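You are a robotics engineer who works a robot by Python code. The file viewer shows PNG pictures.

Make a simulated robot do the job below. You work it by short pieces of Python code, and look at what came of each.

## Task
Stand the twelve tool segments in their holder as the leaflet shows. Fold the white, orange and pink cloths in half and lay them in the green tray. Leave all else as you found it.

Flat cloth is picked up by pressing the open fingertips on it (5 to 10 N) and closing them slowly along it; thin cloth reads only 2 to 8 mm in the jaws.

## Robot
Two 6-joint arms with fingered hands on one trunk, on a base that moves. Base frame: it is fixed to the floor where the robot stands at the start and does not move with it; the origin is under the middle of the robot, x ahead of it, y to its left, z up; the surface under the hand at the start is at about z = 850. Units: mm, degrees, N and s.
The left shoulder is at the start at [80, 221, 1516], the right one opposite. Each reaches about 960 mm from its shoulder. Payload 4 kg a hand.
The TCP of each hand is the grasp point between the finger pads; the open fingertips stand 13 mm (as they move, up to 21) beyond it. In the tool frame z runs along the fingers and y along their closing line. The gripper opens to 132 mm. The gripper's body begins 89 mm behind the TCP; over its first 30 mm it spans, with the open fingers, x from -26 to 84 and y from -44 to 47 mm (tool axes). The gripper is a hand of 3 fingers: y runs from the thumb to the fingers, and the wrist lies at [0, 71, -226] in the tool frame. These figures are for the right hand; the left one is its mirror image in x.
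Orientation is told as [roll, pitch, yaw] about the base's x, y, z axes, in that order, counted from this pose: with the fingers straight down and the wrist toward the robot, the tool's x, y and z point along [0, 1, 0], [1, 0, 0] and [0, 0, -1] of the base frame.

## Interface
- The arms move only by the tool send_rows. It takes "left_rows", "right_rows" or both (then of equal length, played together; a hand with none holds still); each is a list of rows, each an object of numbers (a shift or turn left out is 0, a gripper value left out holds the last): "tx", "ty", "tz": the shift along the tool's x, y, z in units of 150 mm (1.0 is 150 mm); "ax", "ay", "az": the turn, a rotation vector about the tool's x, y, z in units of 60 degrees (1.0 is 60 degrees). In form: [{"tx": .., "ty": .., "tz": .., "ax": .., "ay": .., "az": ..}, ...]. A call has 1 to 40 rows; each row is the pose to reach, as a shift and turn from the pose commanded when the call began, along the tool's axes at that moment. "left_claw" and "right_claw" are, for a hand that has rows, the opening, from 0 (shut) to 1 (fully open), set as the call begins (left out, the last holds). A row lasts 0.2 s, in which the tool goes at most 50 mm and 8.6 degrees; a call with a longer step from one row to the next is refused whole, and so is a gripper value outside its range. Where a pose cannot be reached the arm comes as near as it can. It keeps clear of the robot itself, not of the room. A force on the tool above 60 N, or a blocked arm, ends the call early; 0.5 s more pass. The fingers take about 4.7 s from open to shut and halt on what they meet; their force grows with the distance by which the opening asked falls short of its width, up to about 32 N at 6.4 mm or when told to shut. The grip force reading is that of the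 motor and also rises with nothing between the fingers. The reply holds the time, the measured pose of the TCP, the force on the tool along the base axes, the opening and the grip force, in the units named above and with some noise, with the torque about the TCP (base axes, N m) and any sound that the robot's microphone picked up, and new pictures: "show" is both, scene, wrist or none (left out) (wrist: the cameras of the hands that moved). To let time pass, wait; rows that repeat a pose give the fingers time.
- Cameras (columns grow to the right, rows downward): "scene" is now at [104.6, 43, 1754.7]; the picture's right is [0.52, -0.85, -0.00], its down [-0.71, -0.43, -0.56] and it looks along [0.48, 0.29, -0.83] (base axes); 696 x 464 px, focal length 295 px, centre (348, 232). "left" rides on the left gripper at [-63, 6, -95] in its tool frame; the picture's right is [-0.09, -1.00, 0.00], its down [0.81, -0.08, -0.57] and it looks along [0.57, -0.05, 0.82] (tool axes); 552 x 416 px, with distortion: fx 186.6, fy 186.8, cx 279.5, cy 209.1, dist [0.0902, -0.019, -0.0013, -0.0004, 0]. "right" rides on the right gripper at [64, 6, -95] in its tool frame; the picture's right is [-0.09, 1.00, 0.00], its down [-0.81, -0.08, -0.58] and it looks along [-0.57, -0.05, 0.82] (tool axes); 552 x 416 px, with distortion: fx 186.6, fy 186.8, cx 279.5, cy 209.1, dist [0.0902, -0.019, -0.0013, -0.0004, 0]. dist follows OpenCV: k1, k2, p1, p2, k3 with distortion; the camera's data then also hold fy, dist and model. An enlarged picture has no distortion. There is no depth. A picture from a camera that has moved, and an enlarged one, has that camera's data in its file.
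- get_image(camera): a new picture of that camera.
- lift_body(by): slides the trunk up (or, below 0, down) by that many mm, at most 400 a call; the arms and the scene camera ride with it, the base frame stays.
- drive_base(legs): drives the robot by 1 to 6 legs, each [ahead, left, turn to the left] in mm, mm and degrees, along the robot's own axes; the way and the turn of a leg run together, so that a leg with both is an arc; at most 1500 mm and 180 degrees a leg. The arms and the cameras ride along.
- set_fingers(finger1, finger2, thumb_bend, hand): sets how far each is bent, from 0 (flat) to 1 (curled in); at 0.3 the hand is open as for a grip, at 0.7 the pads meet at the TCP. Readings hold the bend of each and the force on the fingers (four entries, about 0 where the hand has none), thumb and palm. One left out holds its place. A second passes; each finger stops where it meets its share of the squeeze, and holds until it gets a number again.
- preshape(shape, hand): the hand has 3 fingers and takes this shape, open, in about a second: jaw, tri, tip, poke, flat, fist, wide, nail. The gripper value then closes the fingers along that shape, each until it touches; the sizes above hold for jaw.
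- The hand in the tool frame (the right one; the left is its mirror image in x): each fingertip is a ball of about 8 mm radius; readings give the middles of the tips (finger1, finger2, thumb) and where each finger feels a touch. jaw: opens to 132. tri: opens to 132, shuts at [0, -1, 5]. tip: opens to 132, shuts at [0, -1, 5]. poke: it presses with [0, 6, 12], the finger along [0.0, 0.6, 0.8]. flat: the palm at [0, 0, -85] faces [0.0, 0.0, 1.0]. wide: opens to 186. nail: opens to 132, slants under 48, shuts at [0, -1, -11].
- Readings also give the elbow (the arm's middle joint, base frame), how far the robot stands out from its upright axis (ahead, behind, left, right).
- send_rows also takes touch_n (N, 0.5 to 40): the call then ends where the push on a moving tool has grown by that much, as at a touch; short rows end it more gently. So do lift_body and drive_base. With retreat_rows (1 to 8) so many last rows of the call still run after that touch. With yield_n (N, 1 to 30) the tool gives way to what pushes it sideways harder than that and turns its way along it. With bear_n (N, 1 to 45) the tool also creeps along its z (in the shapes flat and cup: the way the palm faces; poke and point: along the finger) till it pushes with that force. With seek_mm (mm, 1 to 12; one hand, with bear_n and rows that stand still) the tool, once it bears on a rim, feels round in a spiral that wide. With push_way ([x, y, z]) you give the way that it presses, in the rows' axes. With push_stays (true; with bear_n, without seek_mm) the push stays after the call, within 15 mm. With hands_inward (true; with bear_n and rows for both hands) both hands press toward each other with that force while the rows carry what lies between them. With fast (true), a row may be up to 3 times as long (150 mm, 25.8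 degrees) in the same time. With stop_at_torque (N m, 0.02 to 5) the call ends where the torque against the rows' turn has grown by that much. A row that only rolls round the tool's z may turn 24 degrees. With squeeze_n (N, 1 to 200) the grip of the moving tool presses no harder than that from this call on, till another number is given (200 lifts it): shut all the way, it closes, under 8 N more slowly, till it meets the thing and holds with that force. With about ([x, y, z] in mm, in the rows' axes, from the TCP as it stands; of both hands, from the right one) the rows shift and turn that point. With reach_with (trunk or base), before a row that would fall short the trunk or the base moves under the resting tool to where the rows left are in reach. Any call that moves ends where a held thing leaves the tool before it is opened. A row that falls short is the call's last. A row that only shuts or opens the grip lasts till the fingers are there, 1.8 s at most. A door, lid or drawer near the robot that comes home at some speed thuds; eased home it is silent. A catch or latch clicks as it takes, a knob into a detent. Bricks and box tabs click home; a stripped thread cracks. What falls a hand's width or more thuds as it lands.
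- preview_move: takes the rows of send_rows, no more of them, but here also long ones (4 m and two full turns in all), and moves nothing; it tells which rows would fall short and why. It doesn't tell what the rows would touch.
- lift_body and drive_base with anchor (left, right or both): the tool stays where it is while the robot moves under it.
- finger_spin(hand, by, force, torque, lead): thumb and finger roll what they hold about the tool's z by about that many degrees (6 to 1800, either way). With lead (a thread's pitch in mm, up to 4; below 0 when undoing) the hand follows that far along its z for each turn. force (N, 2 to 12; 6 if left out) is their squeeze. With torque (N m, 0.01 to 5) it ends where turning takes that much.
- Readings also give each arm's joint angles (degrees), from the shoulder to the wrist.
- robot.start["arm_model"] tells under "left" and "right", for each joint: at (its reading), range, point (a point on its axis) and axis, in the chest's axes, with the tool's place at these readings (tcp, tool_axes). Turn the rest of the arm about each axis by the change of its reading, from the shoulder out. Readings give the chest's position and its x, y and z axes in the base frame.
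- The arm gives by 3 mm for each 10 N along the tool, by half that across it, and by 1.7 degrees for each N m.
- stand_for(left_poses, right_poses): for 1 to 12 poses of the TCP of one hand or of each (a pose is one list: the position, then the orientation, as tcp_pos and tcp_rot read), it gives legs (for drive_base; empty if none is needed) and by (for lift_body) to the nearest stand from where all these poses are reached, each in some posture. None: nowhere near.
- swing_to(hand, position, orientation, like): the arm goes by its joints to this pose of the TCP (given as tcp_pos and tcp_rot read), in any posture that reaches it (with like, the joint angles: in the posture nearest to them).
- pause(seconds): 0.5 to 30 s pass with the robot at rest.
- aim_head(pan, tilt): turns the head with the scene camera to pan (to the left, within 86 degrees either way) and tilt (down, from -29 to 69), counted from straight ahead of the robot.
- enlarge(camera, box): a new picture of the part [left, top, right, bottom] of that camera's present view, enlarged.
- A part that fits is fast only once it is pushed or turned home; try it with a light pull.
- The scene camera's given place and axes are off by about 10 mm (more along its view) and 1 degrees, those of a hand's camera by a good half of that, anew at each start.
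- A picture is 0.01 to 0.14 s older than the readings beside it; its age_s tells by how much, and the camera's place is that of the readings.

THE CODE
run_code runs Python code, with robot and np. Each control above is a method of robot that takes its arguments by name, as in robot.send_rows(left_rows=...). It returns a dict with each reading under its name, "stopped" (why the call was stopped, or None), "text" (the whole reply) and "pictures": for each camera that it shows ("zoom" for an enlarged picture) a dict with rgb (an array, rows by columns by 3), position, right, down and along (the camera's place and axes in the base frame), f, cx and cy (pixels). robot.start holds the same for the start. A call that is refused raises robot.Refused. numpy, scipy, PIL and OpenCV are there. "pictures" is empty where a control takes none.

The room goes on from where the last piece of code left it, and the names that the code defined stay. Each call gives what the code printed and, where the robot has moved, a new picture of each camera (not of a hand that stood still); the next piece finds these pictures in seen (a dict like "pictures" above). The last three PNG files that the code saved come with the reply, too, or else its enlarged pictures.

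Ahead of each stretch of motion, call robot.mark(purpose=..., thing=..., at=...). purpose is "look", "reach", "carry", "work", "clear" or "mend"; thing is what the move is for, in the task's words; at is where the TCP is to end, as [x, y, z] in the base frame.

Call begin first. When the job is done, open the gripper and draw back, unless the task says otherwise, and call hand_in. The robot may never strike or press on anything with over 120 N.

Request:
begin()

```text
The code runs in /workdir/runs/start0.
time: 0.0
left_tcp_pos: [728.2, 221.7, 984.8]
left_tcp_rot: [0.0, -28.6, 0.0]
left_ft_force: [0.0, 0.0, 0.0]
left_torque: [0.0, 0.0, 0.0]
left_finger_gap: 131.9
left_grip_force: 0.0
left_shape: jaw
left_bend: [0.3, 0.3, 0.3]
left_finger forces: [0.0, 0.0, 0.0, 0.0, 0.0, 0.0]
left_fingertips: [[-11.7, 74.2, 4.7], [11.9, 73.4, 5.3], [0.1, -74.8, 4.4]]
left_joint angles: [0.0, 36.6, 0.0, 56.7, 0.0, -104.5, 0.0]
left_elbow: [334.0, 221.0, 1238.0]
right_tcp_pos: [600.2, 32.1, 972.2]
right_tcp_rot: [0.0, 0.1, 0.0]
right_ft_force: [0.0, 0.0, 0.0]
right_torque: [0.0, 0.0, 0.0]
right_finger_gap: 131.9
right_grip_force: 0.1
right_shape: jaw
right_bend: [0.3, 0.3, 0.3]
right_finger forces: [0.0, 0.0, 0.1, 0.1, 0.0, 0.1]
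right_fingertips: [[11.4, 73.9, 4.9], [-12.0, 74.1, 4.5], [-0.4, -74.7, 3.1]]
right_joint angles: [-23.3, 49.4, 0.0, 30.0, 16.3, -115.9, 25.6]
right_elbow: [364.0, -99.0, 1301.0]
trunk travel left (down, up): [-768.0, 72.0]
robot x, y, heading: [-3.1, 0.8, 0.2]
stands out: [810.0, 290.0, 290.0, 310.0]
chest position: [5.6, 1.1, 1515.7]
chest axes: [[1.0, 0.0, -0.0037], [0.0, 1.0, -0.0007], [0.0037, 0.0007, 1.0]]
head pan, tilt: [31.5, 55.7]
at 0 s; pictures: scene, right, left
```

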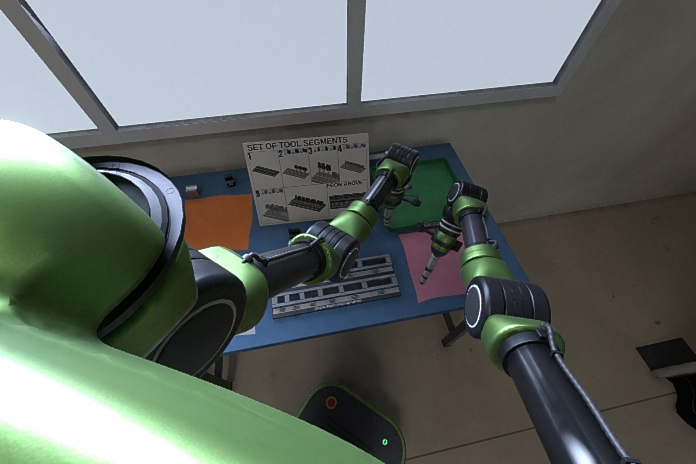

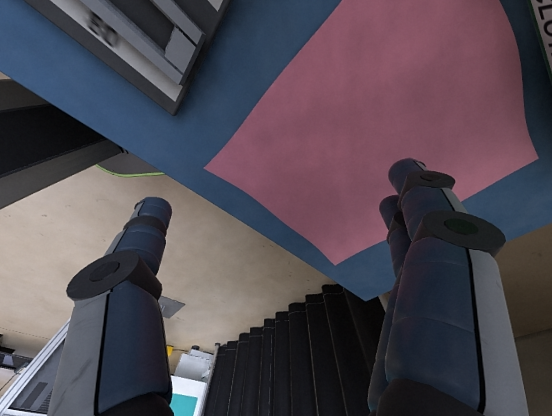

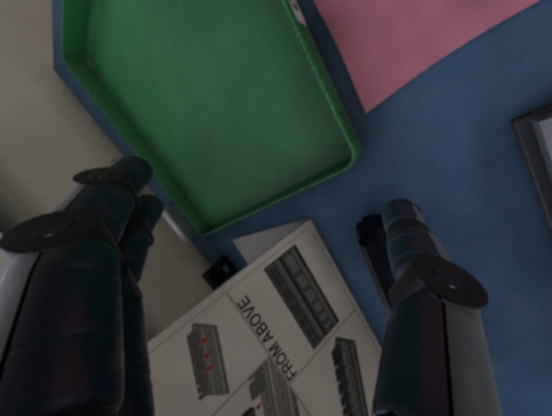

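```python
import os, json
from PIL import Image
print(robot.start.keys())
print(json.dumps(robot.start['arm_model'], default=str)[:3000])
for k,v in robot.start['pictures'].items():
    print(k,{a:(b if a!='rgb' else b.shape) for a,b in v.items()})
def Z(cam,box,name):
    r=robot.enlarge(camera=cam,box=box)
    p=r['pictures']['zoom']
    Image.fromarray(p['rgb']).save(name)
    print({a:(b if a!='rgb' else b.shape) for a,b in p.items()})
    return p
z1=Z('scene',[235,125,385,230],'a.png')
z2=Z('scene',[255,220,425,335],'b.png')
z3=Z('scene',[150,130,540,390],'c.png')
```

```text
dict_keys(['stopped', 'text', 'time', 'left_tcp_pos', 'left_tcp_rot', 'left_ft_force', 'left_torque', 'left_finger_gap', 'left_grip_force', 'left_shape', 'left_bend', 'left_finger forces', 'left_fingertips', 'left_joint angles', 'left_elbow', 'right_tcp_pos', 'right_tcp_rot', 'right_ft_force', 'right_torque', 'right_finger_gap', 'right_grip_force', 'right_shape', 'right_bend', 'right_finger forces', 'right_fingertips', 'right_joint angles', 'right_elbow', 'trunk travel left (down, up)', 'robot x, y, heading', 'stands out', 'chest position', 'chest axes', 'head pan, tilt', 'pictures', 'arm_model'])
{"left": {"at": [0.01, 36.65, 0.0, 56.68, -0.01, -104.53, 0.0], "range": [[-107.0, 107.0], [-66.0, 124.0], [0.0, 0.0], [2.0, 147.0], [-164.0, 164.0], [-115.0, 115.0], [-172.0, 172.0]], "point": [[74.1, 219.6, 104.2], [74.4, 219.7, 0.6], [141.9, 219.8, -89.4], [329.7, 220.0, -276.7], [441.3, 220.0, -307.8], [673.4, 220.0, -293.5], [660.1, 220.1, -362.2]], "axis": [[-0.0037, -0.0007, 1.0], [0.0002, -1.0, -0.0007], [0.0, 0.0, 0.0], [0.0002, -1.0, -0.0007], [-0.9981, -0.0001, -0.0616], [0.0002, -1.0, -0.0008], [0.1908, -0.0008, 0.9816]], "slides": [false, false, false, false, false, false, false], "tcp":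 [721.0, 220.2, -525.1], "tool_axes": [[-0.0002, 1.0, 0.0008], [0.8746, -0.0002, 0.4849], [0.4849, 0.0008, -0.8746]]}, "right": {"at": [-23.26, 49.41, 0.0, 29.97, 16.34, -115.91, 25.58], "range": [[-107.0, 107.0], [-66.0, 124.0], [0.0, 0.0], [2.0, 147.0], [-164.0, 164.0], [-115.0, 115.0], [-172.0, 172.0]], "point": [[74.1, -222.0, 103.9], [74.4, -222.0, 0.3], [153.2, -188.2, -72.6], [359.5, -99.6, -213.8], [452.1, -59.8, -270.9], [662.3, 30.5, -312.9], [617.6, 30.5, -366.9]], "axis": [[0.0037, 0.0007, -1.0], [0.3949, -0.9187, 0.0008], [0.0, 0.0, 0.0], [0.3949, -0.9187, 0.0008], [0.9036, 0.3883, -0.1807], [0.3324, -0.9019, -0.276], [-0.6379, 0.0006, -0.7701]], "slides": [false, false, false, false, false, false, false], "tcp": [593.0, 30.6, -539.0], "tool_axes": [[0.0002, 1.0, 0.0007], [1.0, -0.0002, 0.0064], [0.0064, 0.0007, -1.0]]}}
scene {'position': array([ 104.6,   43. , 1754.7]), 'right': array([ 0.5221, -0.8529, -0.0013]), 'down': array([-0.7067, -0.4318, -0.5604]), 'along': array([ 0.4775,  0.2935, -0.8282]), 'f': 294.8, 'cx': 348.0, 'cy': 232.0, 'age_s': 0.037, 'rgb': (464, 696, 3)}
right {'position': array([ 606.2,   95.6, 1067.2]), 'right': array([ 0.9958, -0.0923, -0.0021]), 'down': array([-0.0743, -0.815 ,  0.5748]), 'along': array([-0.0547, -0.5722, -0.8183]), 'f': 186.6, 'cx': 279.5, 'cy': 209.1, 'fy': 186.8, 'dist': array([ 0.0902, -0.019 , -0.0013, -0.0004,  0.    ]), 'model': 'radial', 'age_s': 0.037, 'rgb': (416, 552, 3)}
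left {'position': array([ 687.5,  158.1, 1071.3]), 'right': array([-0.8748, -0.0931, -0.4754]), 'down': array([-0.3419,  0.8139,  0.4698]), 'along': array([ 0.3432,  0.5735, -0.7439]), 'f': 186.6, 'cx': 279.5, 'cy': 209.1, 'fy': 186.8, 'dist': array([ 0.0902, -0.019 , -0.0013, -0.0004,  0.    ]), 'model': 'radial', 'age_s': 0.018, 'rgb': (416, 552, 3)}
{'position': array([ 104.6,   43. , 1754.7]), 'right': array([ 0.5221, -0.8529, -0.0013]), 'down': array([-0.7067, -0.4318, -0.5604]), 'along': array([ 0.4775,  0.2935, -0.8282]), 'f': 1302.7, 'cx': 515.9, 'cy': 472.8, 'age_s': 0.037, 'rgb': (464, 696, 3)}
{'position': array([ 104.6,   43. , 1754.7]), 'right': array([ 0.5221, -0.8529, -0.0013]), 'down': array([-0.7067, -0.4318, -0.5604]), 'along': array([ 0.4775,  0.2935, -0.8282]), 'f': 1189.4, 'cx': 380.3, 'cy': 48.4, 'age_s': 0.037, 'rgb': (464, 696, 3)}
{'position': array([ 104.6,   43. , 1754.7]), 'right': array([ 0.5221, -0.8529, -0.0013]), 'down': array([-0.7067, -0.4318, -0.5604]), 'along': array([ 0.4775,  0.2935, -0.8282]), 'f': 526.1, 'cx': 353.4, 'cy': 182.0, 'age_s': 0.037, 'rgb': (464, 696, 3)}
at 0 s; pictures: a.png, b.png, c.png
```

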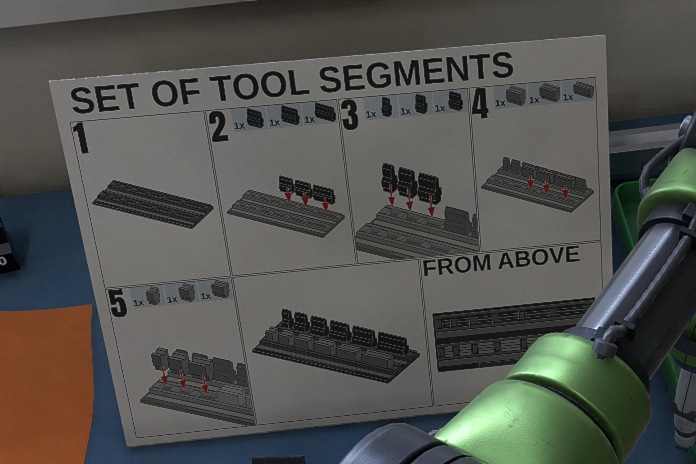

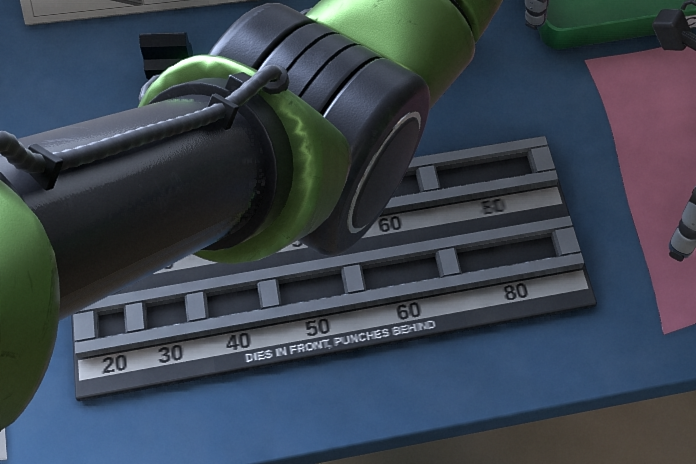

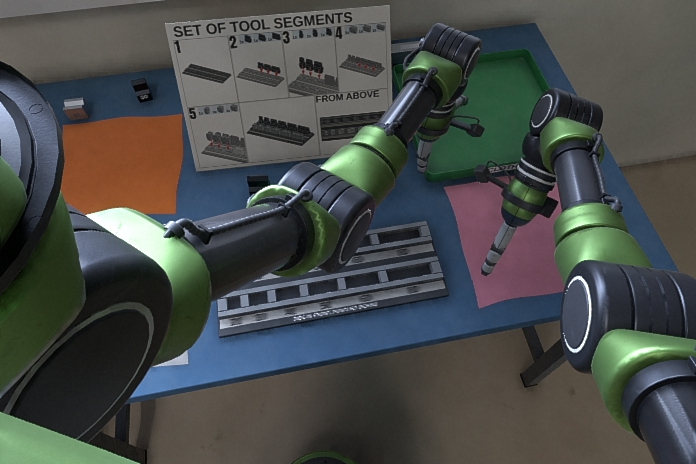

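```python
z1=Z('scene',[275,143,345,188],'a.png')
z2=Z('scene',[305,140,375,186],'b.png')
z3=Z('scene',[250,182,340,230],'c.png')
def ray(p,u,v):
    import cv2
    if 'dist' in p and p.get('dist') is not None:
        K=np.array([[p['f'],0,p['cx']],[0,p.get('fy',p['f']),p['cy']],[0,0,1.]])
        x,y=cv2.undistortPoints(np.array([[[u,v]]],float),K,np.array(p['dist'],float))[0,0]
    else:
        x=(u-p['cx'])/p['f']; y=(v-p['cy'])/p['f']
    d=np.array(p['along'])+x*np.array(p['right'])+y*np.array(p['down'])
    return np.array(p['position'],float),d/np.linalg.norm(d)
def bp(p,u,v,z=850):
    o,d=ray(p,u,v); return o+d*(z-o[2])/d[2]
def proj(p,X):
    X=np.atleast_2d(np.array(X,float))-np.array(p['position'])
    x=X@np.array(p['right']);y=X@np.array(p['down']);z=X@np.array(p['along'])
    x=x/z;y=y/z
    if 'dist' in p and p.get('dist') is not None:
        k1,k2,p1,p2,k3=p['dist']; r2=x*x+y*y
        s=1+k1*r2+k2*r2*r2+k3*r2**3
        x,y=x*s+2*p1*x*y+p2*(r2+2*x*x), y*s+p1*(r2+2*y*y)+2*p2*x*y
    return np.stack([x*p['f']+p['cx'],y*p.get('fy',p['f'])+p['cy']],-1)
S0=robot.start['pictures']['scene']
for n,(u,v) in dict(tabFL=(225,353),tabF=(463,308),tabBR=(450,143),tabR=(529,282),tabBL=(175,178),holdFL=(273,319),holdFR=(401,295),holdBR=(388,254),pink1=(399,235),pink2=(418,303),orange=(252,195),orange2=(248,250),leafL=(260,226),tray=(445,157),tray2=(388,232),seg=(295,233),seg2=(230,182),seg3=(192,190)).items():
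    print(n,bp(S0,u,v).round())
```

```text
{'position': array([ 104.6,   43. , 1754.7]), 'right': array([ 0.5221, -0.8529, -0.0013]), 'down': array([-0.7067, -0.4318, -0.5604]), 'along': array([ 0.4775,  0.2935, -0.8282]), 'f': 2931.0, 'cx': 725.8, 'cy': 893.2, 'age_s': 0.037, 'rgb': (464, 696, 3)}
{'position': array([ 104.6,   43. , 1754.7]), 'right': array([ 0.5221, -0.8529, -0.0013]), 'down': array([-0.7067, -0.4318, -0.5604]), 'along': array([ 0.4775,  0.2935, -0.8282]), 'f': 2931.0, 'cx': 427.5, 'cy': 918.1, 'age_s': 0.037, 'rgb': (464, 696, 3)}
{'position': array([ 104.6,   43. , 1754.7]), 'right': array([ 0.5221, -0.8529, -0.0013]), 'down': array([-0.7067, -0.4318, -0.5604]), 'along': array([ 0.4775,  0.2935, -0.8282]), 'f': 2279.6, 'cx': 757.9, 'cy': 433.1, 'age_s': 0.037, 'rgb': (464, 696, 3)}
tabFL [ 79. 447. 850.]
tabF [568. -97. 850.]
tabBR [1300.  220.  850.]
tabR [ 769. -254.  850.]
tabBL [ 480. 1133.  850.]
holdFL [229. 392. 850.]
holdFR [506.  89. 850.]
holdBR [620. 194. 850.]
pink1 [713. 197. 850.]
pink2 [510.  31. 850.]
orange [578. 790. 850.]
orange2 [375. 627. 850.]
leafL [477. 660. 850.]
tray [1198.  205.  850.]
tray2 [703. 237. 850.]
seg [520. 529. 850.]
seg2 [584. 917. 850.]
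seg3 [ 470. 1019.  850.]
at 0 s; pictures: a.png, b.png, c.png
```

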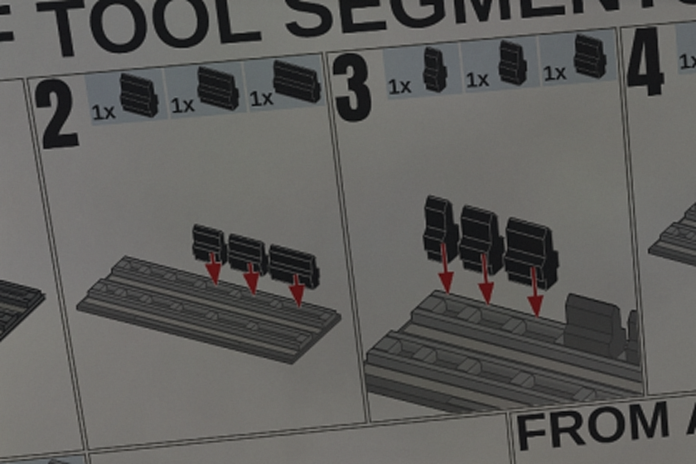

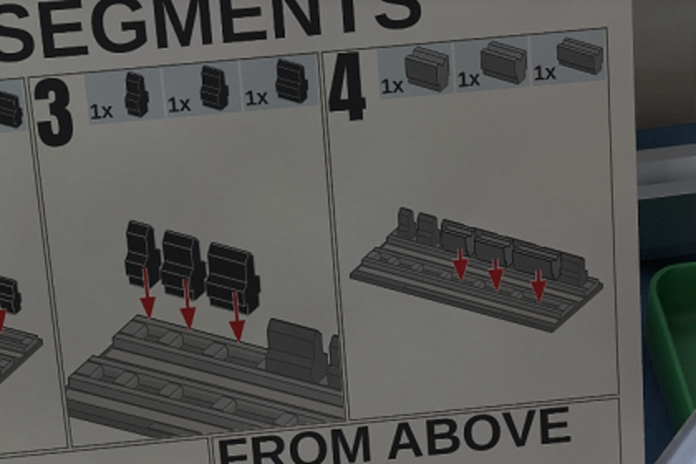

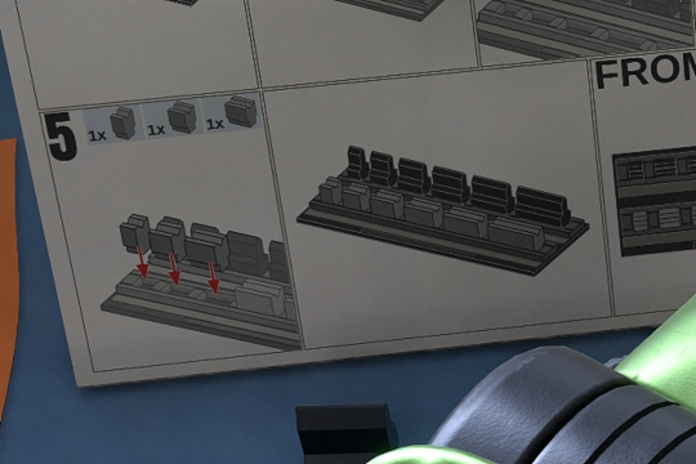

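```python
z1=Z('left',[210,220,400,416],'a.png')
z2=Z('scene',[165,160,265,225],'b.png')
z3=Z('scene',[360,135,500,245],'c.png')
```

```text
{'position': array([ 687.5,  158.1, 1071.3]), 'right': array([-0.8748, -0.0931, -0.4754]), 'down': array([-0.3419,  0.8139,  0.4698]), 'along': array([ 0.3432,  0.5735, -0.7439]), 'f': 427.2, 'cx': 220.9, 'cy': -24.5, 'age_s': 0.018, 'rgb': (417, 552, 3)}
{'position': array([ 104.6,   43. , 1754.7]), 'right': array([ 0.5221, -0.8529, -0.0013]), 'down': array([-0.7067, -0.4318, -0.5604]), 'along': array([ 0.4775,  0.2935, -0.8282]), 'f': 2051.7, 'cx': 1273.7, 'cy': 506.9, 'age_s': 0.037, 'rgb': (464, 696, 3)}
{'position': array([ 104.6,   43. , 1754.7]), 'right': array([ 0.5221, -0.8529, -0.0013]), 'down': array([-0.7067, -0.4318, -0.5604]), 'along': array([ 0.4775,  0.2935, -0.8282]), 'f': 1243.4, 'cx': 2.1, 'cy': 409.2, 'age_s': 0.037, 'rgb': (464, 696, 3)}
at 0 s; pictures: a.png, b.png, c.png
```

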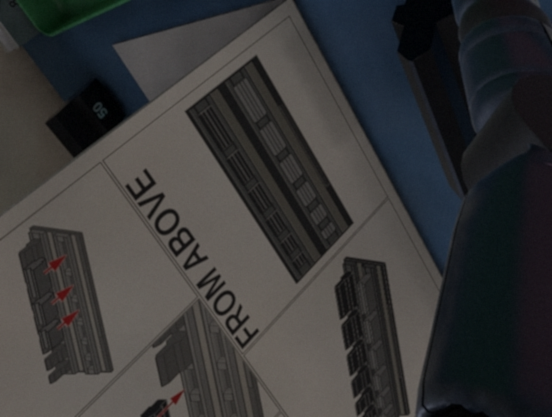

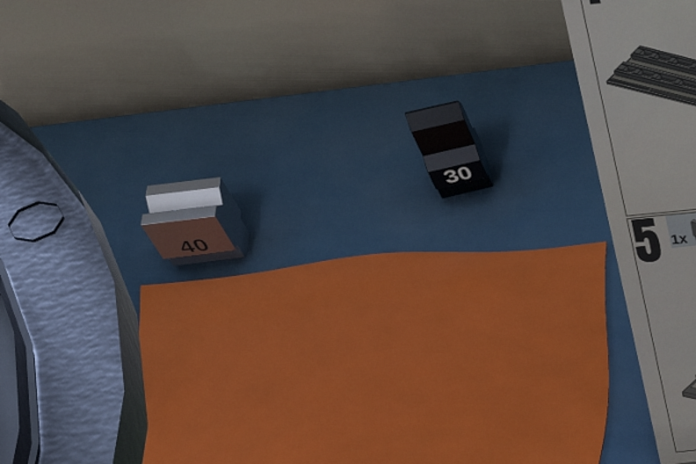

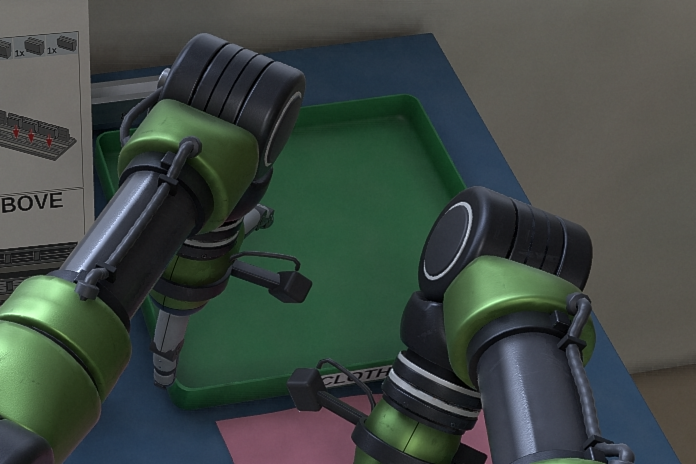

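```python
robot.mark(purpose="look", thing="tool segments and cloths on the table", at=[728,222,985])
r=robot.aim_head(pan=75,tilt=38)
print(r['text'])
```

```text
time: 1.5
left_tcp_pos: [728.0, 221.4, 984.6]
left_tcp_rot: [-0.1, -28.5, 0.1]
left_ft_force: [0.1, -0.3, -0.1]
left_torque: [0.03, 0.01, 0.02]
left_finger_gap: 131.9
left_grip_force: 0.0
left_shape: jaw
left_bend: [0.3, 0.3, 0.3]
left_finger forces: [0.0, 0.1, 0.0, 0.1, 0.0, 0.0]
left_fingertips: [[-11.7, 74.2, 4.7], [11.9, 73.4, 5.3], [0.1, -74.8, 4.4]]
left_joint angles: [0.0, 36.6, 0.0, 56.6, 0.0, -104.6, 0.0]
left_elbow: [334.0, 221.0, 1238.0]
right_tcp_pos: [600.4, 32.3, 972.0]
right_tcp_rot: [-0.1, 0.1, 0.0]
right_ft_force: [0.3, 0.4, 0.0]
right_torque: [-0.07, 0.05, 0.02]
right_finger_gap: 131.9
right_grip_force: 0.2
right_shape: jaw
right_bend: [0.3, 0.3, 0.3]
right_finger forces: [0.0, 0.0, 0.0, 0.1, 0.0, 0.0]
right_fingertips: [[11.4, 73.9, 4.9], [-12.0, 74.1, 4.5], [-0.4, -74.7, 3.1]]
right_joint angles: [-23.3, 49.8, 0.0, 29.2, 16.3, -115.6, 25.5]
right_elbow: [365.0, -98.0, 1303.0]
trunk travel left (down, up): [-768.0, 72.0]
robot x, y, heading: [-3.1, 0.8, 0.2]
stands out: [810.0, 290.0, 290.0, 310.0]
chest position: [5.6, 1.1, 1515.7]
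chest axes: [[1.0, 0.0, -0.0037], [0.0, 1.0, -0.0007], [0.0037, 0.0007, 1.0]]
head pan, tilt: [75.0, 38.0]
at 2 s; pictures: scene
```

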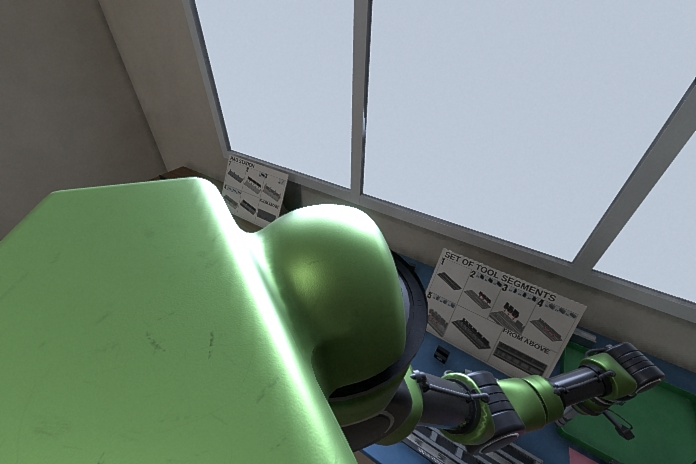

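```python
S1=seen['scene']
z1=Z('scene',[195,145,315,235],'a.png')
z2=Z('scene',[410,300,530,380],'b.png')
z3=Z('scene',[545,310,635,370],'c.png')
```

```text
{'position': array([  62. ,   96.2, 1782.6]), 'right': array([ 0.966 , -0.2585, -0.0034]), 'down': array([-0.1621, -0.5955, -0.7869]), 'along': array([ 0.2014,  0.7606, -0.6171]), 'f': 1519.8, 'cx': 827.5, 'cy': 448.5, 'age_s': 0.042, 'rgb': (464, 696, 3)}
{'position': array([  62. ,   96.2, 1782.6]), 'right': array([ 0.966 , -0.2585, -0.0034]), 'down': array([-0.1621, -0.5955, -0.7869]), 'along': array([ 0.2014,  0.7606, -0.6171]), 'f': 1709.7, 'cx': -359.6, 'cy': -394.4, 'age_s': 0.042, 'rgb': (464, 696, 3)}
{'position': array([  62. ,   96.2, 1782.6]), 'right': array([ 0.966 , -0.2585, -0.0034]), 'down': array([-0.1621, -0.5955, -0.7869]), 'along': array([ 0.2014,  0.7606, -0.6171]), 'f': 2279.6, 'cx': -1523.5, 'cy': -603.2, 'age_s': 0.042, 'rgb': (464, 696, 3)}
at 2 s; pictures: a.png, b.png, c.png
```

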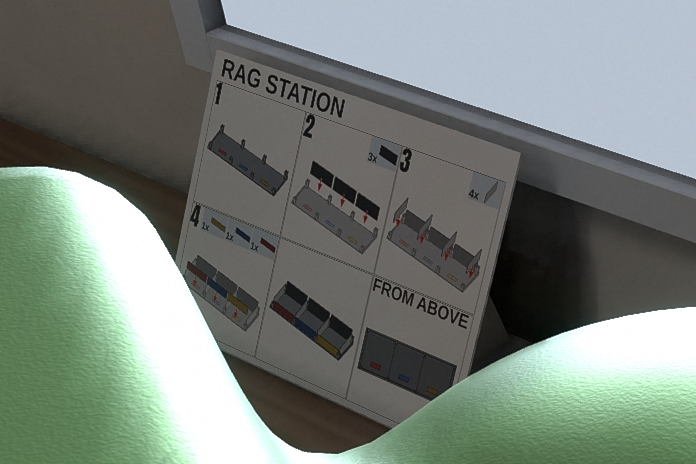

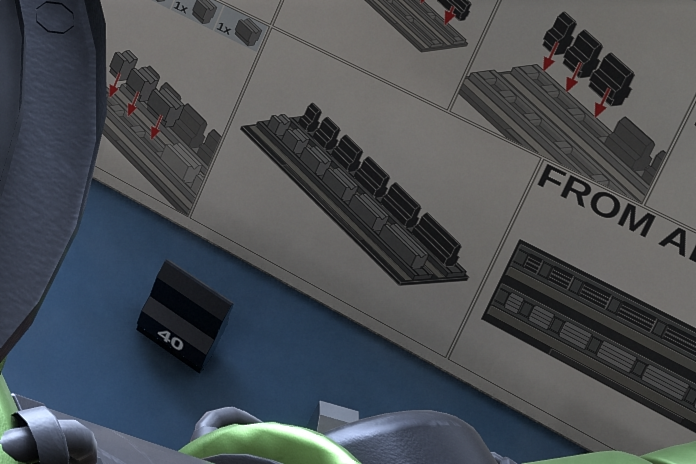

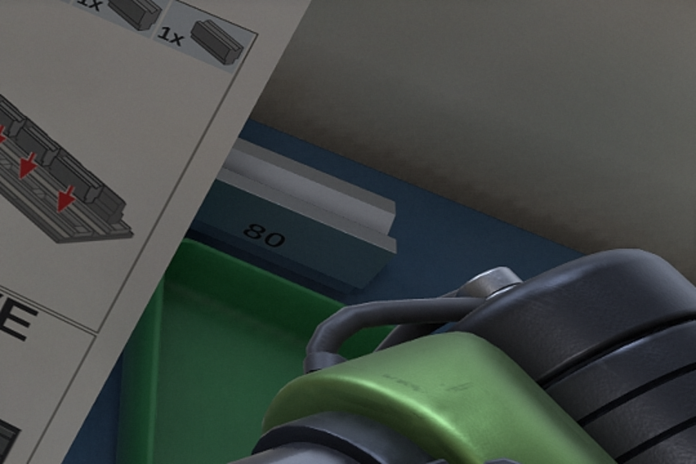

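```python
from scipy.spatial.transform import Rotation as Rot
from scipy.optimize import least_squares
import cv2
AM=robot.start['arm_model']
R0=np.array([[0,1,0],[1,0,0],[0,0,-1.]]).T
def rpy2R(rpy): return Rot.from_euler('xyz',rpy,degrees=True).as_matrix()@R0
def R2rpy(R): return Rot.from_matrix(R@R0.T).as_euler('xyz',degrees=True)
def fk_chest(h,q):
    m=AM[h]; R=np.eye(3); t=np.zeros(3); pts=[]
    for i in range(7):
        p=np.array(m['point'][i]); a=np.array(m['axis'][i])
        pts.append(R@p+t)
        if np.linalg.norm(a)<.5: continue
        Ri=Rot.from_rotvec(a/np.linalg.norm(a)*np.radians(q[i]-m['at'][i])).as_matrix()
        t=R@(p-Ri@p)+t; R=R@Ri
    return R@np.array(m['tcp'])+t, R@np.array(m['tool_axes']).T, np.array(pts)
def fk(h,q,chest):
    c,A=chest
    p,R,pts=fk_chest(h,q)
    return c+A@p, A@R, c+pts@A.T
def chest_of(r): return np.array(r['chest position']),np.array(r['chest axes']).T
for h in ('left','right'):
    p,R,pts=fk(h,r[h+'_joint angles'],chest_of(r))
    print(h,p.round(1),R2rpy(R).round(1),r[h+'_tcp_pos'],r[h+'_tcp_rot']); print(pts.round())
    ch=chest_of(r); p,R,pts=fk(h,r[h+'_joint angles'],(ch[0],ch[1].T))
    print(h,'T',p.round(1),R2rpy(R).round(1))
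    p,R,pts=fk_chest(h,AM[h]['at'])
    print('in tool',((pts-p)@R).round(1)[-3:], (np.array(AM[h]['axis'][6])@R).round(3))
```

```text
left [723.6 220.8 986.6] [ -0.  -28.6   0. ] [728.0, 221.4, 984.6] [-0.1, -28.5, 0.1]
[[  80.  221. 1619.]
 [  80.  221. 1516.]
 [ 147.  221. 1426.]
 [ 334.  221. 1237.]
 [ 445.  221. 1206.]
 [ 678.  221. 1219.]
 [ 664.  221. 1150.]]
left T [727.5 221.5 992.3] [  0.1 -29.   -0. ]
in tool [[   0.  -139.3 -325.7]
 [  -0.    70.7 -225.6]
 [   0.    25.7 -172. ]] [-0.     0.643 -0.766]
right [596.9  31.9 974.5] [-0.  -0.1  0. ] [600.4, 32.3, 972.0] [-0.1, 0.1, 0.0]
[[  80. -221. 1619.]
 [  80. -221. 1516.]
 [ 159. -187. 1443.]
 [ 366.  -98. 1303.]
 [ 458.  -58. 1245.]
 [ 667.   32. 1200.]
 [ 622.   32. 1146.]]
right T [600.9  32.6 978.9] [ 0.  -0.5  0. ]
in tool [[-9.020e+01 -1.392e+02 -2.691e+02]
 [ 1.000e-01  7.070e+01 -2.257e+02]
 [ 0.000e+00  2.570e+01 -1.719e+02]] [-0.    -0.643  0.766]
at 2 s; pictures: none, as the robot has not moved
```

```python
IDX=[0,1,3,4,5,6]
def ik(h,p,R,chest,q0,margin=2,tries=1):
    m=AM[h]; lo=np.array(m['range'])[IDX,0]+margin; hi=np.array(m['range'])[IDX,1]-margin
    def res(x):
        q=np.zeros(7); q[IDX]=x
        pp,RR,_=fk(h,q,chest)
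        return np.r_[pp-p,200*Rot.from_matrix(RR@R.T).as_rotvec()]
    x0=np.clip(np.array(q0,float)[IDX],lo+.01,hi-.01)
    s=least_squares(res,x0,bounds=(lo,hi),max_nfev=60)
    q=np.zeros(7); q[IDX]=s.x
    return q,np.linalg.norm(s.fun)
a=np.radians(42); n_=np.array([np.cos(a),np.sin(a),0]); t_=np.array([-np.sin(a),np.cos(a),0])
def T(P): P=np.array(P); return np.stack([P@n_,P@t_,P[...,2]],-1)
for nme,(u,v),z in [('legRfoot',(445,344),0),('legRfoot2',(470,325),0),('legLfoot',(232,390),0),('legLtop',(218,360),780),('baseF',(335,385),250),('baseFR',(404,432),250),('baseF',(335,385),400),('edge',(225,353),850),('edge',(463,308),850),('edge',(350,329),850),('bk',(450,143),850),('bk',(175,178),850),('leafTL',(242,142),1150),('leafTR',(369,133),1150),('leafTL',(242,142),1100),('leafTR',(369,133),1100),('leafBL',(260,226),850)]:
    print(nme,T(bp(S0,u,v,z)).round())
# triangulate leaflet top corners by S0,S1
def tri(obs):
    A=np.zeros((3,3)); b=np.zeros(3)
    for p,u,v in obs:
        o,d=ray(p,u,v); M=np.eye(3)-np.outer(d,d); A+=M; b+=M@o
    return np.linalg.solve(A,b)
print(T(tri([(S0,242,142),(S1,445,248)])),T(tri([(S0,369,133),(S1,587,305)])))
L0=robot.start['pictures']['left']; Rr0=robot.start['pictures']['right']
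print('leafBR',T(bp(L0,310,219)),'p50',T(bp(L0,222,272,870)),'seg',T(bp(L0,370,230,870)), 'stand',T(bp(L0,233,239)))
print('tray', [T(bp(L0,u,v,870)).round() for u,v in [(358,160),(203,235),(65,60)]])
print('pink',[T(bp(Rr0,u,v)).round() for u,v in [(205,168),(336,264),(538,157)]], T(bp(L0,365,113)).round())
print('holder',[T(bp(Rr0,u,v)).round() for u,v in [(174,115)]])
Image.fromarray(S0['rgb'][300:464,170:500]).resize((1320,656),Image.LANCZOS).save('a.png')
```

```text
legRfoot [ 413. -657.    0.]
legRfoot2 [ 488. -841.    0.]
legLfoot [397. 533.   0.]
legLtop [360. 324. 780.]
baseF [290. -10. 250.]
baseFR [  62. -268.  250.]
baseF [272. -13. 400.]
edge [357. 279. 850.]
edge [ 358. -452.  850.]
edge [359. -90. 850.]
bk [1113. -707.  850.]
bk [1115.  521.  850.]
leafTL [ 904.  151. 1150.]
leafTR [ 873. -248. 1150.]
leafTL [ 969.  167. 1100.]
leafTR [ 937. -266. 1100.]
leafBL [796. 171. 850.]
[ 938.74599586  164.84171682 1115.02824825] [1047.91799814 -293.07336464 1004.56028013]
leafBR [ 766.1639574  -252.29278335  850.        ] p50 [1047.66855316 -199.12234171  870.        ] seg [ 689.44721363 -225.52909342  870.        ] stand [ 962.18515741 -261.72765133  850.        ]
tray [array([ 668., -306.,  870.]), array([1015., -300.,  870.]), array([1019., -667.,  870.])]
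pink [array([ 385., -330.,  850.]), array([ 383., -591.,  850.]), array([ 646., -599.,  850.])] [ 650. -340.  850.]
holder [array([ 415., -280.,  850.])]
at 2 s; pictures: a.png
```

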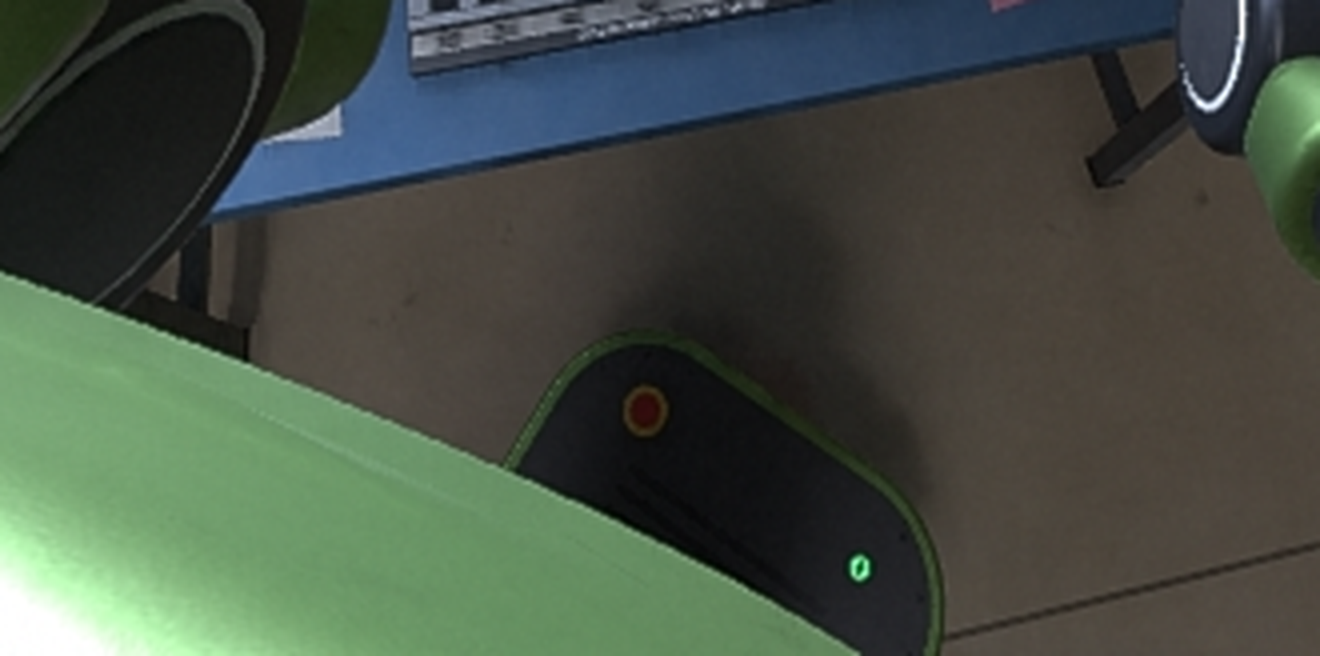

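```python
from scipy.spatial.transform import Slerp
ST=dict(r)   # last state
def upd(r):
    global ST
    ST=dict(ST); ST.update({k:v for k,v in r.items()})
    return r
def pose(h): return np.array(ST[h+'_tcp_pos'],float), rpy2R(ST[h+'_tcp_rot'])
def dense(wps,blend=40):
    # wps: list of (p,R[,blend]); returns dense samples with rounded corners
    P=[np.array(w[0],float) for w in wps]; Q=[Rot.from_matrix(w[1]) for w in wps]
    n=len(P)
    L=[max(np.linalg.norm(P[i+1]-P[i]),5.6*np.degrees((Q[i+1]*Q[i].inv()).magnitude()),1e-3) for i in range(n-1)]
    S=np.r_[0,np.cumsum(L)]
    sl=Slerp(S,Rot.concatenate(Q))
    def lin(s):
        s=float(np.clip(s,0,S[-1])); return np.array([np.interp(s,S,[p[k] for p in P]) for k in range(3)]), sl(s)
    B=[0]*n
    for i in range(1,n-1):
        b=wps[i][2] if len(wps[i])>2 else blend
        B[i]=min(b,L[i-1]*(1 if i==1 else .5),L[i]*(1 if i==n-2 else .5))
    out=[]
    for s in np.linspace(0,S[-1],max(20,int(S[-1]/3))):
        for i in range(1,n-1):
            if B[i]>0 and abs(s-S[i])<B[i]:
                t=(s-S[i]+B[i])/(2*B[i]); a,qa=lin(S[i]-B[i]); c,qc=lin(S[i]+B[i])
                p=(1-t)**2*a+2*t*(1-t)*P[i]+t*t*c
                q=Q[i]*Rot.from_rotvec((1-t)**2*(Q[i].inv()*qa).as_rotvec()+t*t*(Q[i].inv()*qc).as_rotvec())
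                out.append((p,q)); break
        else: out.append(lin(s))
    return out
def timed(D,vmax=44,v0=14,v1=8,acc=16,N=None):
    ds=[max(np.linalg.norm(D[i+1][0]-D[i][0]),5.6*np.degrees((D[i+1][1]*D[i][1].inv()).magnitude()),1e-6) for i in range(len(D)-1)]
    s=np.r_[0,np.cumsum(ds)]; mid=(s[1:]+s[:-1])/2
    v=np.minimum(vmax,np.minimum(np.sqrt(v0**2+2*acc*mid),np.sqrt(v1**2+2*acc*(s[-1]-mid))))
    t=np.r_[0,np.cumsum(np.array(ds)/v)]
    n=N or max(1,int(np.ceil(t[-1])))
    ts=np.linspace(0,t[-1],n+1)[1:]
    P=np.array([d[0] for d in D]); sl=Slerp(t,Rot.concatenate([d[1] for d in D]))
    return [(np.array([np.interp(x,t,P[:,k]) for k in range(3)]),sl(min(x,t[-1])).as_matrix()) for x in ts]
def torows(path,p0,Rs):
    rows=[]
    for p,R in path:
        d=Rs.T@(p-p0)/150; w=np.degrees(Rot.from_matrix(Rs.T@R).as_rotvec())/60
        rows.append(dict(zip(['tx','ty','tz','ax','ay','az'],[float(x) for x in np.r_[d,w]])))
    return rows
def plan(h,wps,start=None,blend=40,**kw):
    p0,Rs=start or pose(h)
    return timed(dense([(p0,Rs)]+list(wps),blend),**kw)
def jpath(h,path,chest=None,q=None,verbose=True):
    chest=chest or chest_of(ST); q=np.array(ST[h+'_joint angles'] if q is None else q); Qs=[];E=[]
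    for p,R in path:
        q,e=ik(h,p,R,chest,q,margin=0.5); Qs.append(q);E.append(e)
    Qs=np.array(Qs)
    if verbose: print(h,'n',len(path),'maxerr',round(max(E),1),'qend',Qs[-1].round(),'min',Qs.min(0).round(),'max',Qs.max(0).round())
    return Qs,np.array(E)
pl=plan('left',[([560,380,1060],rpy2R([0,-30,-10])),([330,560,1080],rpy2R([25,-15,-35]))],blend=150,N=17)
pr=plan('right',[([560,-220,1030],rpy2R([0,-25,0])),([330,-560,1080],rpy2R([-25,-15,35]))],blend=150,N=19)
for N in (19,):
    pl=plan('left',[([560,380,1060],rpy2R([0,-30,-10])),([330,560,1080],rpy2R([25,-15,-35]))],blend=150,N=N)
    jpath('left',pl); jpath('right',pr)
pv=robot.preview_move(left_rows=torows(pl,*pose('left')),right_rows=torows(pr,*pose('right')))
print(pv['text'])
```

```text
left n 19 maxerr 31.8 qend [  51.   -3.    0.  126.  -28. -103.  -85.] min [   1.   -3.    0.   59.  -29. -114.  -85.] max [  51.   35.    0.  126.   -0. -103.   -2.]
right n 19 maxerr 227.0 qend [  48.   65.    0.    3.  -31. -101.  -74.] min [ -22.   51.    0.    3.  -32. -114.  -74.] max [  48.   65.    0.   26.   15. -101.   24.]
left hand would fall short: row 4, 5, 6, 7, 8, 9, 10, 11, 12, 13, 14, 15, 16, 17, 18, 19 (row 4: joint 5 at its end (1 is at the shoulder); short by 6.0 mm and 0.0 degrees; another posture of the arm reaches the last pose; with reach_with the robot looks for a place from which the rows are in reach)
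right hand would fall short: row 1, 2, 3, 4, 5, 6, 7, 8, 9, 10, 11, 12, 13, 14, 15, 16, 17, 18, 19 (row 1: joint 5 at its end (1 is at the shoulder); short by 18.0 mm and 2.0 degrees; another posture of the arm reaches the last pose; with reach_with the robot looks for a place from which the rows are in reach)
left fingertips at the last pose, as now bent (base frame): [[384.0, 510.0, 1091.0], [395.0, 529.0, 1101.0], [271.0, 602.0, 1058.0]]
right fingertips at the last pose, as now bent (base frame): [[383.0, -512.0, 1090.0], [393.0, -531.0, 1100.0], [269.0, -604.0, 1057.0]]
at 2 s; pictures: scene
```

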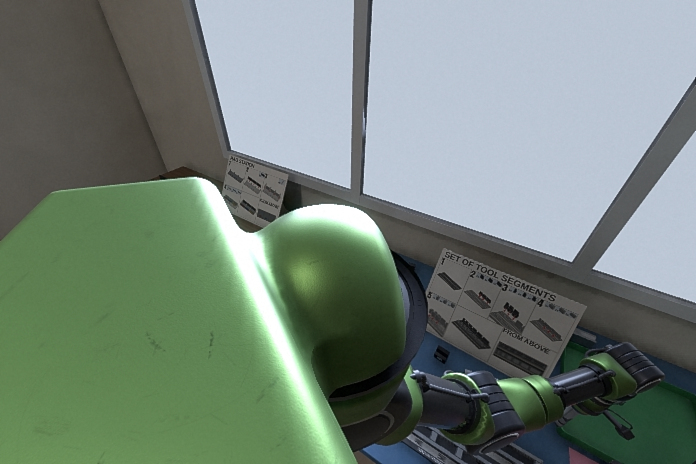

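```python
KZ={}
for h in ('left','right'):
    m=AM[h]; q=np.zeros(7)
    p,R,pts=fk_chest(h,q)
    # axes at zero
    Rr=np.eye(3); ax=[]
    for i in range(7):
        a=np.array(m['axis'][i]); ax.append(Rr@a)
        if np.linalg.norm(a)>.5: Rr=Rr@Rot.from_rotvec(a/np.linalg.norm(a)*np.radians(-m['at'][i])).as_matrix()
    ax=np.array(ax)
    print(h,pts.round(1),ax.round(3),p.round(1),R.round(3),sep='\n')
    KZ[h]=dict(pts=pts,ax=ax,p=p,R=R,w=R.T@(pts[5]-p))
```

```text
left
[[ 7.410e+01  2.196e+02  1.042e+02]
 [ 7.440e+01  2.197e+02  6.000e-01]
 [ 7.480e+01  2.198e+02 -1.119e+02]
 [ 1.137e+02  2.200e+02 -3.743e+02]
 [ 7.620e+01  2.201e+02 -4.839e+02]
 [ 7.700e+01  2.202e+02 -7.164e+02]
 [ 7.730e+01  2.203e+02 -7.864e+02]]
[[-0.004 -0.001  1.   ]
 [ 0.    -1.    -0.001]
 [ 0.     0.     0.   ]
 [ 0.    -1.    -0.001]
 [-0.004 -0.001  1.   ]
 [ 0.    -1.    -0.001]
 [-0.003 -0.001  1.   ]]
[ 168.6  220.3 -934.4]
[[-0.     0.764  0.646]
 [ 1.    -0.     0.001]
 [ 0.001  0.646 -0.764]]
right
[[ 7.410e+01 -2.220e+02  1.039e+02]
 [ 7.440e+01 -2.220e+02  3.000e-01]
 [ 7.480e+01 -2.219e+02 -1.122e+02]
 [ 1.137e+02 -2.217e+02 -3.746e+02]
 [ 7.610e+01 -2.215e+02 -4.842e+02]
 [ 7.700e+01 -2.214e+02 -7.168e+02]
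 [ 7.730e+01 -2.214e+02 -7.869e+02]]
[[ 0.004  0.001 -1.   ]
 [ 0.    -1.    -0.001]
 [ 0.     0.     0.   ]
 [ 0.    -1.    -0.001]
 [ 0.004  0.001 -1.   ]
 [-0.    -1.    -0.001]
 [ 0.004  0.001 -1.   ]]
[ 168.6 -221.3 -934.8]
[[ 0.     0.764  0.646]
 [ 1.    -0.001  0.001]
 [ 0.001  0.646 -0.764]]
at 2 s; pictures: none, as the robot has not moved
```

```python
def Rz(d): c,s=np.cos(np.radians(d)),np.sin(np.radians(d)); return np.array([[c,-s,0],[s,c,0],[0,0,1.]])
def Ry(d): c,s=np.cos(np.radians(d)),np.sin(np.radians(d)); return np.array([[c,0,s],[0,1.,0],[-s,0,c]])
def Rx(d): c,s=np.cos(np.radians(d)),np.sin(np.radians(d)); return np.array([[1.,0,0],[0,c,-s],[0,s,c]])
RT0=np.array([[0,1,0],[.766,0,.6428],[.6428,0,-.766]]).T
WT=np.array([0,70.7,-225.6]); U1=np.array([38,0,-375.]); U2=np.array([-38,0,-342.])
LIM=np.array(AM['left']['range'])
def fk(h,q,chest):
    c,A=chest; sg=1 if h=='left' else -1
    S=c+A@np.array([74.4,220.8*sg,0]); R1=A@Rz(sg*q[0])@Ry(-q[1]); E=S+R1@U1
    R2=R1@Ry(-q[3]); W=E+R2@U2
    R=R2@Rz(sg*q[4])@Ry(-q[5])@Rz(sg*q[6])@RT0
    return W-R@WT,R,np.array([S,E,W])
def wrap(a): return (a+180)%360-180
def ikall(h,p,R,chest):
    c,A=chest; sg=1 if h=='left' else -1
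    W=A.T@(np.array(p)+R@WT-c)-np.array([74.4,220.8*sg,0])
    az=np.degrees(np.arctan2(W[1],W[0])); rr=np.hypot(W[0],W[1]); d=np.linalg.norm(W)
    l1,l2=np.linalg.norm(U1),np.linalg.norm(U2)
    cb=(d*d-l1*l1-l2*l2)/(2*l1*l2); over=max(0,d-(l1+l2)); b=np.arccos(np.clip(cb,-1,1))
    a1=np.arctan2(rr,-W[2])-np.arctan2(l2*np.sin(b),l1+l2*np.cos(b))
    q2=np.degrees(a1)-5.786; q4=np.degrees(b)+5.786+6.34
    M=(A@Rz(az)@Ry(-q2-q4)).T@R@RT0.T
    be=np.degrees(np.arccos(np.clip(M[2,2],-1,1))); al=np.degrees(np.arctan2(M[1,2],M[0,2])); ga=np.degrees(np.arctan2(M[2,1],-M[2,0]))
    out=[]
    for a,bb,g in((al,be,ga),(al+180,-be,ga+180)):
        out.append(np.array([sg*az,q2,0,q4,wrap(sg*a),-bb,wrap(sg*g)]))
    return out,over,d
def marg(q):
    m=np.minimum(q-LIM[:,0],LIM[:,1]-q); m[2]=999; return m.min()
def ik(h,p,R,chest,q0):
    sols,over,d=ikall(h,p,R,chest)
    best=None
    for q in sols:
        q=q.copy()
        for k in (4,6): q[k]=q0[k]+wrap(q[k]-q0[k])
        c=np.abs(q-q0).sum()
        if best is None or c<best[0]: best=(c,q)
    return best[1],d
def jpath(h,path,chest=None,q=None,verbose=True):
    chest=chest or chest_of(ST); q=np.array(ST[h+'_joint angles'] if q is None else q); Qs=[];Dd=[]
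    for p,R in path:
        q,d=ik(h,p,R,chest,q); Qs.append(q);Dd.append(d)
    Qs=np.array(Qs)
    if verbose: print(h,'n',len(path),'dmax',round(max(Dd)),'margin',round(min(marg(q) for q in Qs),1),'qend',Qs[-1].round(),'min',Qs.min(0).round(),'max',Qs.max(0).round(),'maxstep',np.abs(np.diff(Qs,axis=0)).max().round() if len(Qs)>1 else 0)
    return Qs,np.array(Dd)
np.set_printoptions(suppress=True,linewidth=170)
for h in ('left','right'):
    print(fk(h,ST[h+'_joint angles'],chest_of(ST))[0].round(1),ST[h+'_tcp_pos'], ik(h,*pose(h),chest_of(ST),np.array(ST[h+'_joint angles']))[0].round(1),ST[h+'_joint angles'])
def jdense(h,qs,chest=None,n=80):
    chest=chest or chest_of(ST); qs=np.array(qs,float)
    # bezier through joint control points
    out=[]
    for t in np.linspace(0,1,n):
        b=qs.copy()
        while len(b)>1: b=(1-t)*b[:-1]+t*b[1:]
        p,R,_=fk(h,b[0],chest); out.append((p,Rot.from_matrix(R)))
    return out
qL0=ik('left',*pose('left'),chest_of(ST),np.array(ST['left_joint angles']))[0]
qR0=ik('right',*pose('right'),chest_of(ST),np.array(ST['right_joint angles']))[0]
qE=np.array([50,5,0,85,0,-75,-70.])
for h,q0 in (('left',qL0),('right',qR0)):
    qm=(q0+qE)/2; qm[3]+=15; qm[5]+=15
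    D=jdense(h,[q0,qm,qE]); 
    print(h); 
    for p,Q in D[::8]+D[-1:]: print(p.round(),T(p).round(),R2rpy(Q.as_matrix()).round())
```

```text
[721.6 221.5 983.7] [728.0, 221.4, 984.6] [   0.    37.9    0.    54.5    0.1 -103.7    0.1] [0.0, 36.6, 0.0, 56.6, 0.0, -104.6, 0.0]
[595.   32.7 972.2] [600.4, 32.3, 972.0] [ -23.1   52.7    0.    23.5   15.8 -113.    24.4] [-23.3, 49.8, 0.0, 29.2, 16.3, -115.6, 25.5]
left
[728. 221. 985.] [ 689. -323.  985.] [ -0. -29.   0.]
[742. 269. 994.] [ 732. -297.  994.] [ -1. -37.  -2.]
[ 745.  318. 1002.] [ 766. -262. 1002.] [  1. -43.  -5.]
[ 735.  366. 1008.] [ 791. -220. 1008.] [  5. -48. -10.]
[ 716.  411. 1009.] [ 807. -174. 1009.] [ 10. -52. -16.]
[ 688.  452. 1004.] [ 814. -125. 1004.] [ 16. -53. -22.]
[652. 487. 994.] [811. -75. 994.] [ 21. -52. -27.]
[611. 516. 977.] [799. -25. 977.] [ 24. -50. -31.]
[563. 536. 956.] [777.  22. 956.] [ 24. -48. -33.]
[512. 548. 929.] [747.  65. 929.] [ 22. -45. -34.]
[464. 549. 903.] [712.  97. 903.] [ 19. -43. -33.]
right
[600.  32. 972.] [ 468. -378.  972.] [-0.  0. -0.]
[663. -20. 962.] [ 480. -458.  962.] [  7. -11.  -2.]
[709. -86. 959.] [ 470. -538.  959.] [ 12. -22.  -3.]
[ 736. -160.  961.] [ 440. -612.  961.] [ 14. -31.  -3.]
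[ 743. -239.  963.] [ 392. -674.  963.] [ 12. -40.  -1.]
[ 729. -315.  964.] [ 331. -722.  964.] [  8. -47.   4.]
[ 698. -385.  961.] [ 261. -754.  961.] [  1. -51.  11.]
[ 652. -446.  953.] [ 186. -768.  953.] [ -8. -52.  19.]
[ 594. -495.  940.] [ 110. -766.  940.] [-15. -50.  26.]
[ 527. -530.  922.] [  37. -747.  922.] [-19. -47.  31.]
[ 464. -548.  903.] [ -22. -717.  903.] [-19. -43.  33.]
at 2 s; pictures: none, as the robot has not moved
```

```python
def chest_of(r):
    A=np.array(r['chest axes']).T
    u,s,vt=np.linalg.svd(A); A=u@vt
    return np.array(r['chest position'])+A@np.array([6,0,0.]),A
qL0=ik('left',*pose('left'),chest_of(ST),np.array(ST['left_joint angles']))[0]
qR0=ik('right',*pose('right'),chest_of(ST),np.array(ST['right_joint angles']))[0]
qE=np.array([45,-8,0,118,0,-70,-60.])
PP={}
for h,q0,qm in (('left',qL0,[15,8,0,108,0,-100,-20]),('right',qR0,[-5,20,0,92,5,-104,0])):
    D=jdense(h,[q0,qm,qE]); PP[h]=D
    print(h,len(timed(D))); 
    for p,Q in D[::10]+D[-1:]: print(p.round(),T(p).round(),R2rpy(Q.as_matrix()).round())
N=max(len(timed(D)) for D in PP.values())
pl=timed(PP['left'],N=N); pr=timed(PP['right'],N=N)
pv=robot.preview_move(left_rows=torows(pl,*pose('left')),right_rows=torows(pr,*pose('right')))
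print(pv['text'])
```

```text
left 11
[728. 221. 985.] [ 689. -323.  985.] [ -0. -29.   0.]
[718. 258. 995.] [ 706. -289.  995.] [ -1. -35.  -1.]
[ 701.  296. 1008.] [ 719. -249. 1008.] [  1. -42.  -3.]
[ 676.  335. 1023.] [ 727. -203. 1023.] [  4. -48.  -7.]
[ 646.  374. 1039.] [ 731. -154. 1039.] [ 11. -53. -14.]
[ 612.  412. 1054.] [ 731. -103. 1054.] [ 22. -56. -25.]
[ 574.  449. 1067.] [ 727.  -50. 1067.] [ 35. -57. -37.]
[ 531.  485. 1076.] [ 719.    5. 1076.] [ 47. -53. -48.]
[ 490.  516. 1080.] [ 709.   56. 1080.] [ 55. -48. -55.]
right 17
[600.  32. 972.] [ 468. -378.  972.] [-0.  0. -0.]
[648.  -7. 970.] [ 477. -439.  970.] [  5. -11.  -0.]
[683. -63. 977.] [ 465. -504.  977.] [  9. -23.  -1.]
[ 701. -135.  992.] [ 431. -569.  992.] [ 10. -35.  -1.]
[ 700. -216. 1011.] [ 376. -629. 1011.] [  8. -46.   2.]
[ 676. -301. 1032.] [ 301. -676. 1032.] [ -2. -55.  10.]
[ 630. -384. 1053.] [ 211. -707. 1053.] [-21. -60.  27.]
[ 564. -459. 1070.] [ 112. -718. 1070.] [-43. -56.  46.]
[ 490. -514. 1081.] [  20. -710. 1081.] [-55. -47.  55.]
every row is in reach
left fingertips at the last pose, as now bent (base frame): [[520.0, 465.0, 1128.0], [523.0, 485.0, 1141.0], [464.0, 558.0, 1025.0]]
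right fingertips at the last pose, as now bent (base frame): [[519.0, -466.0, 1128.0], [522.0, -486.0, 1141.0], [462.0, -558.0, 1025.0]]
at 2 s; pictures: scene
```

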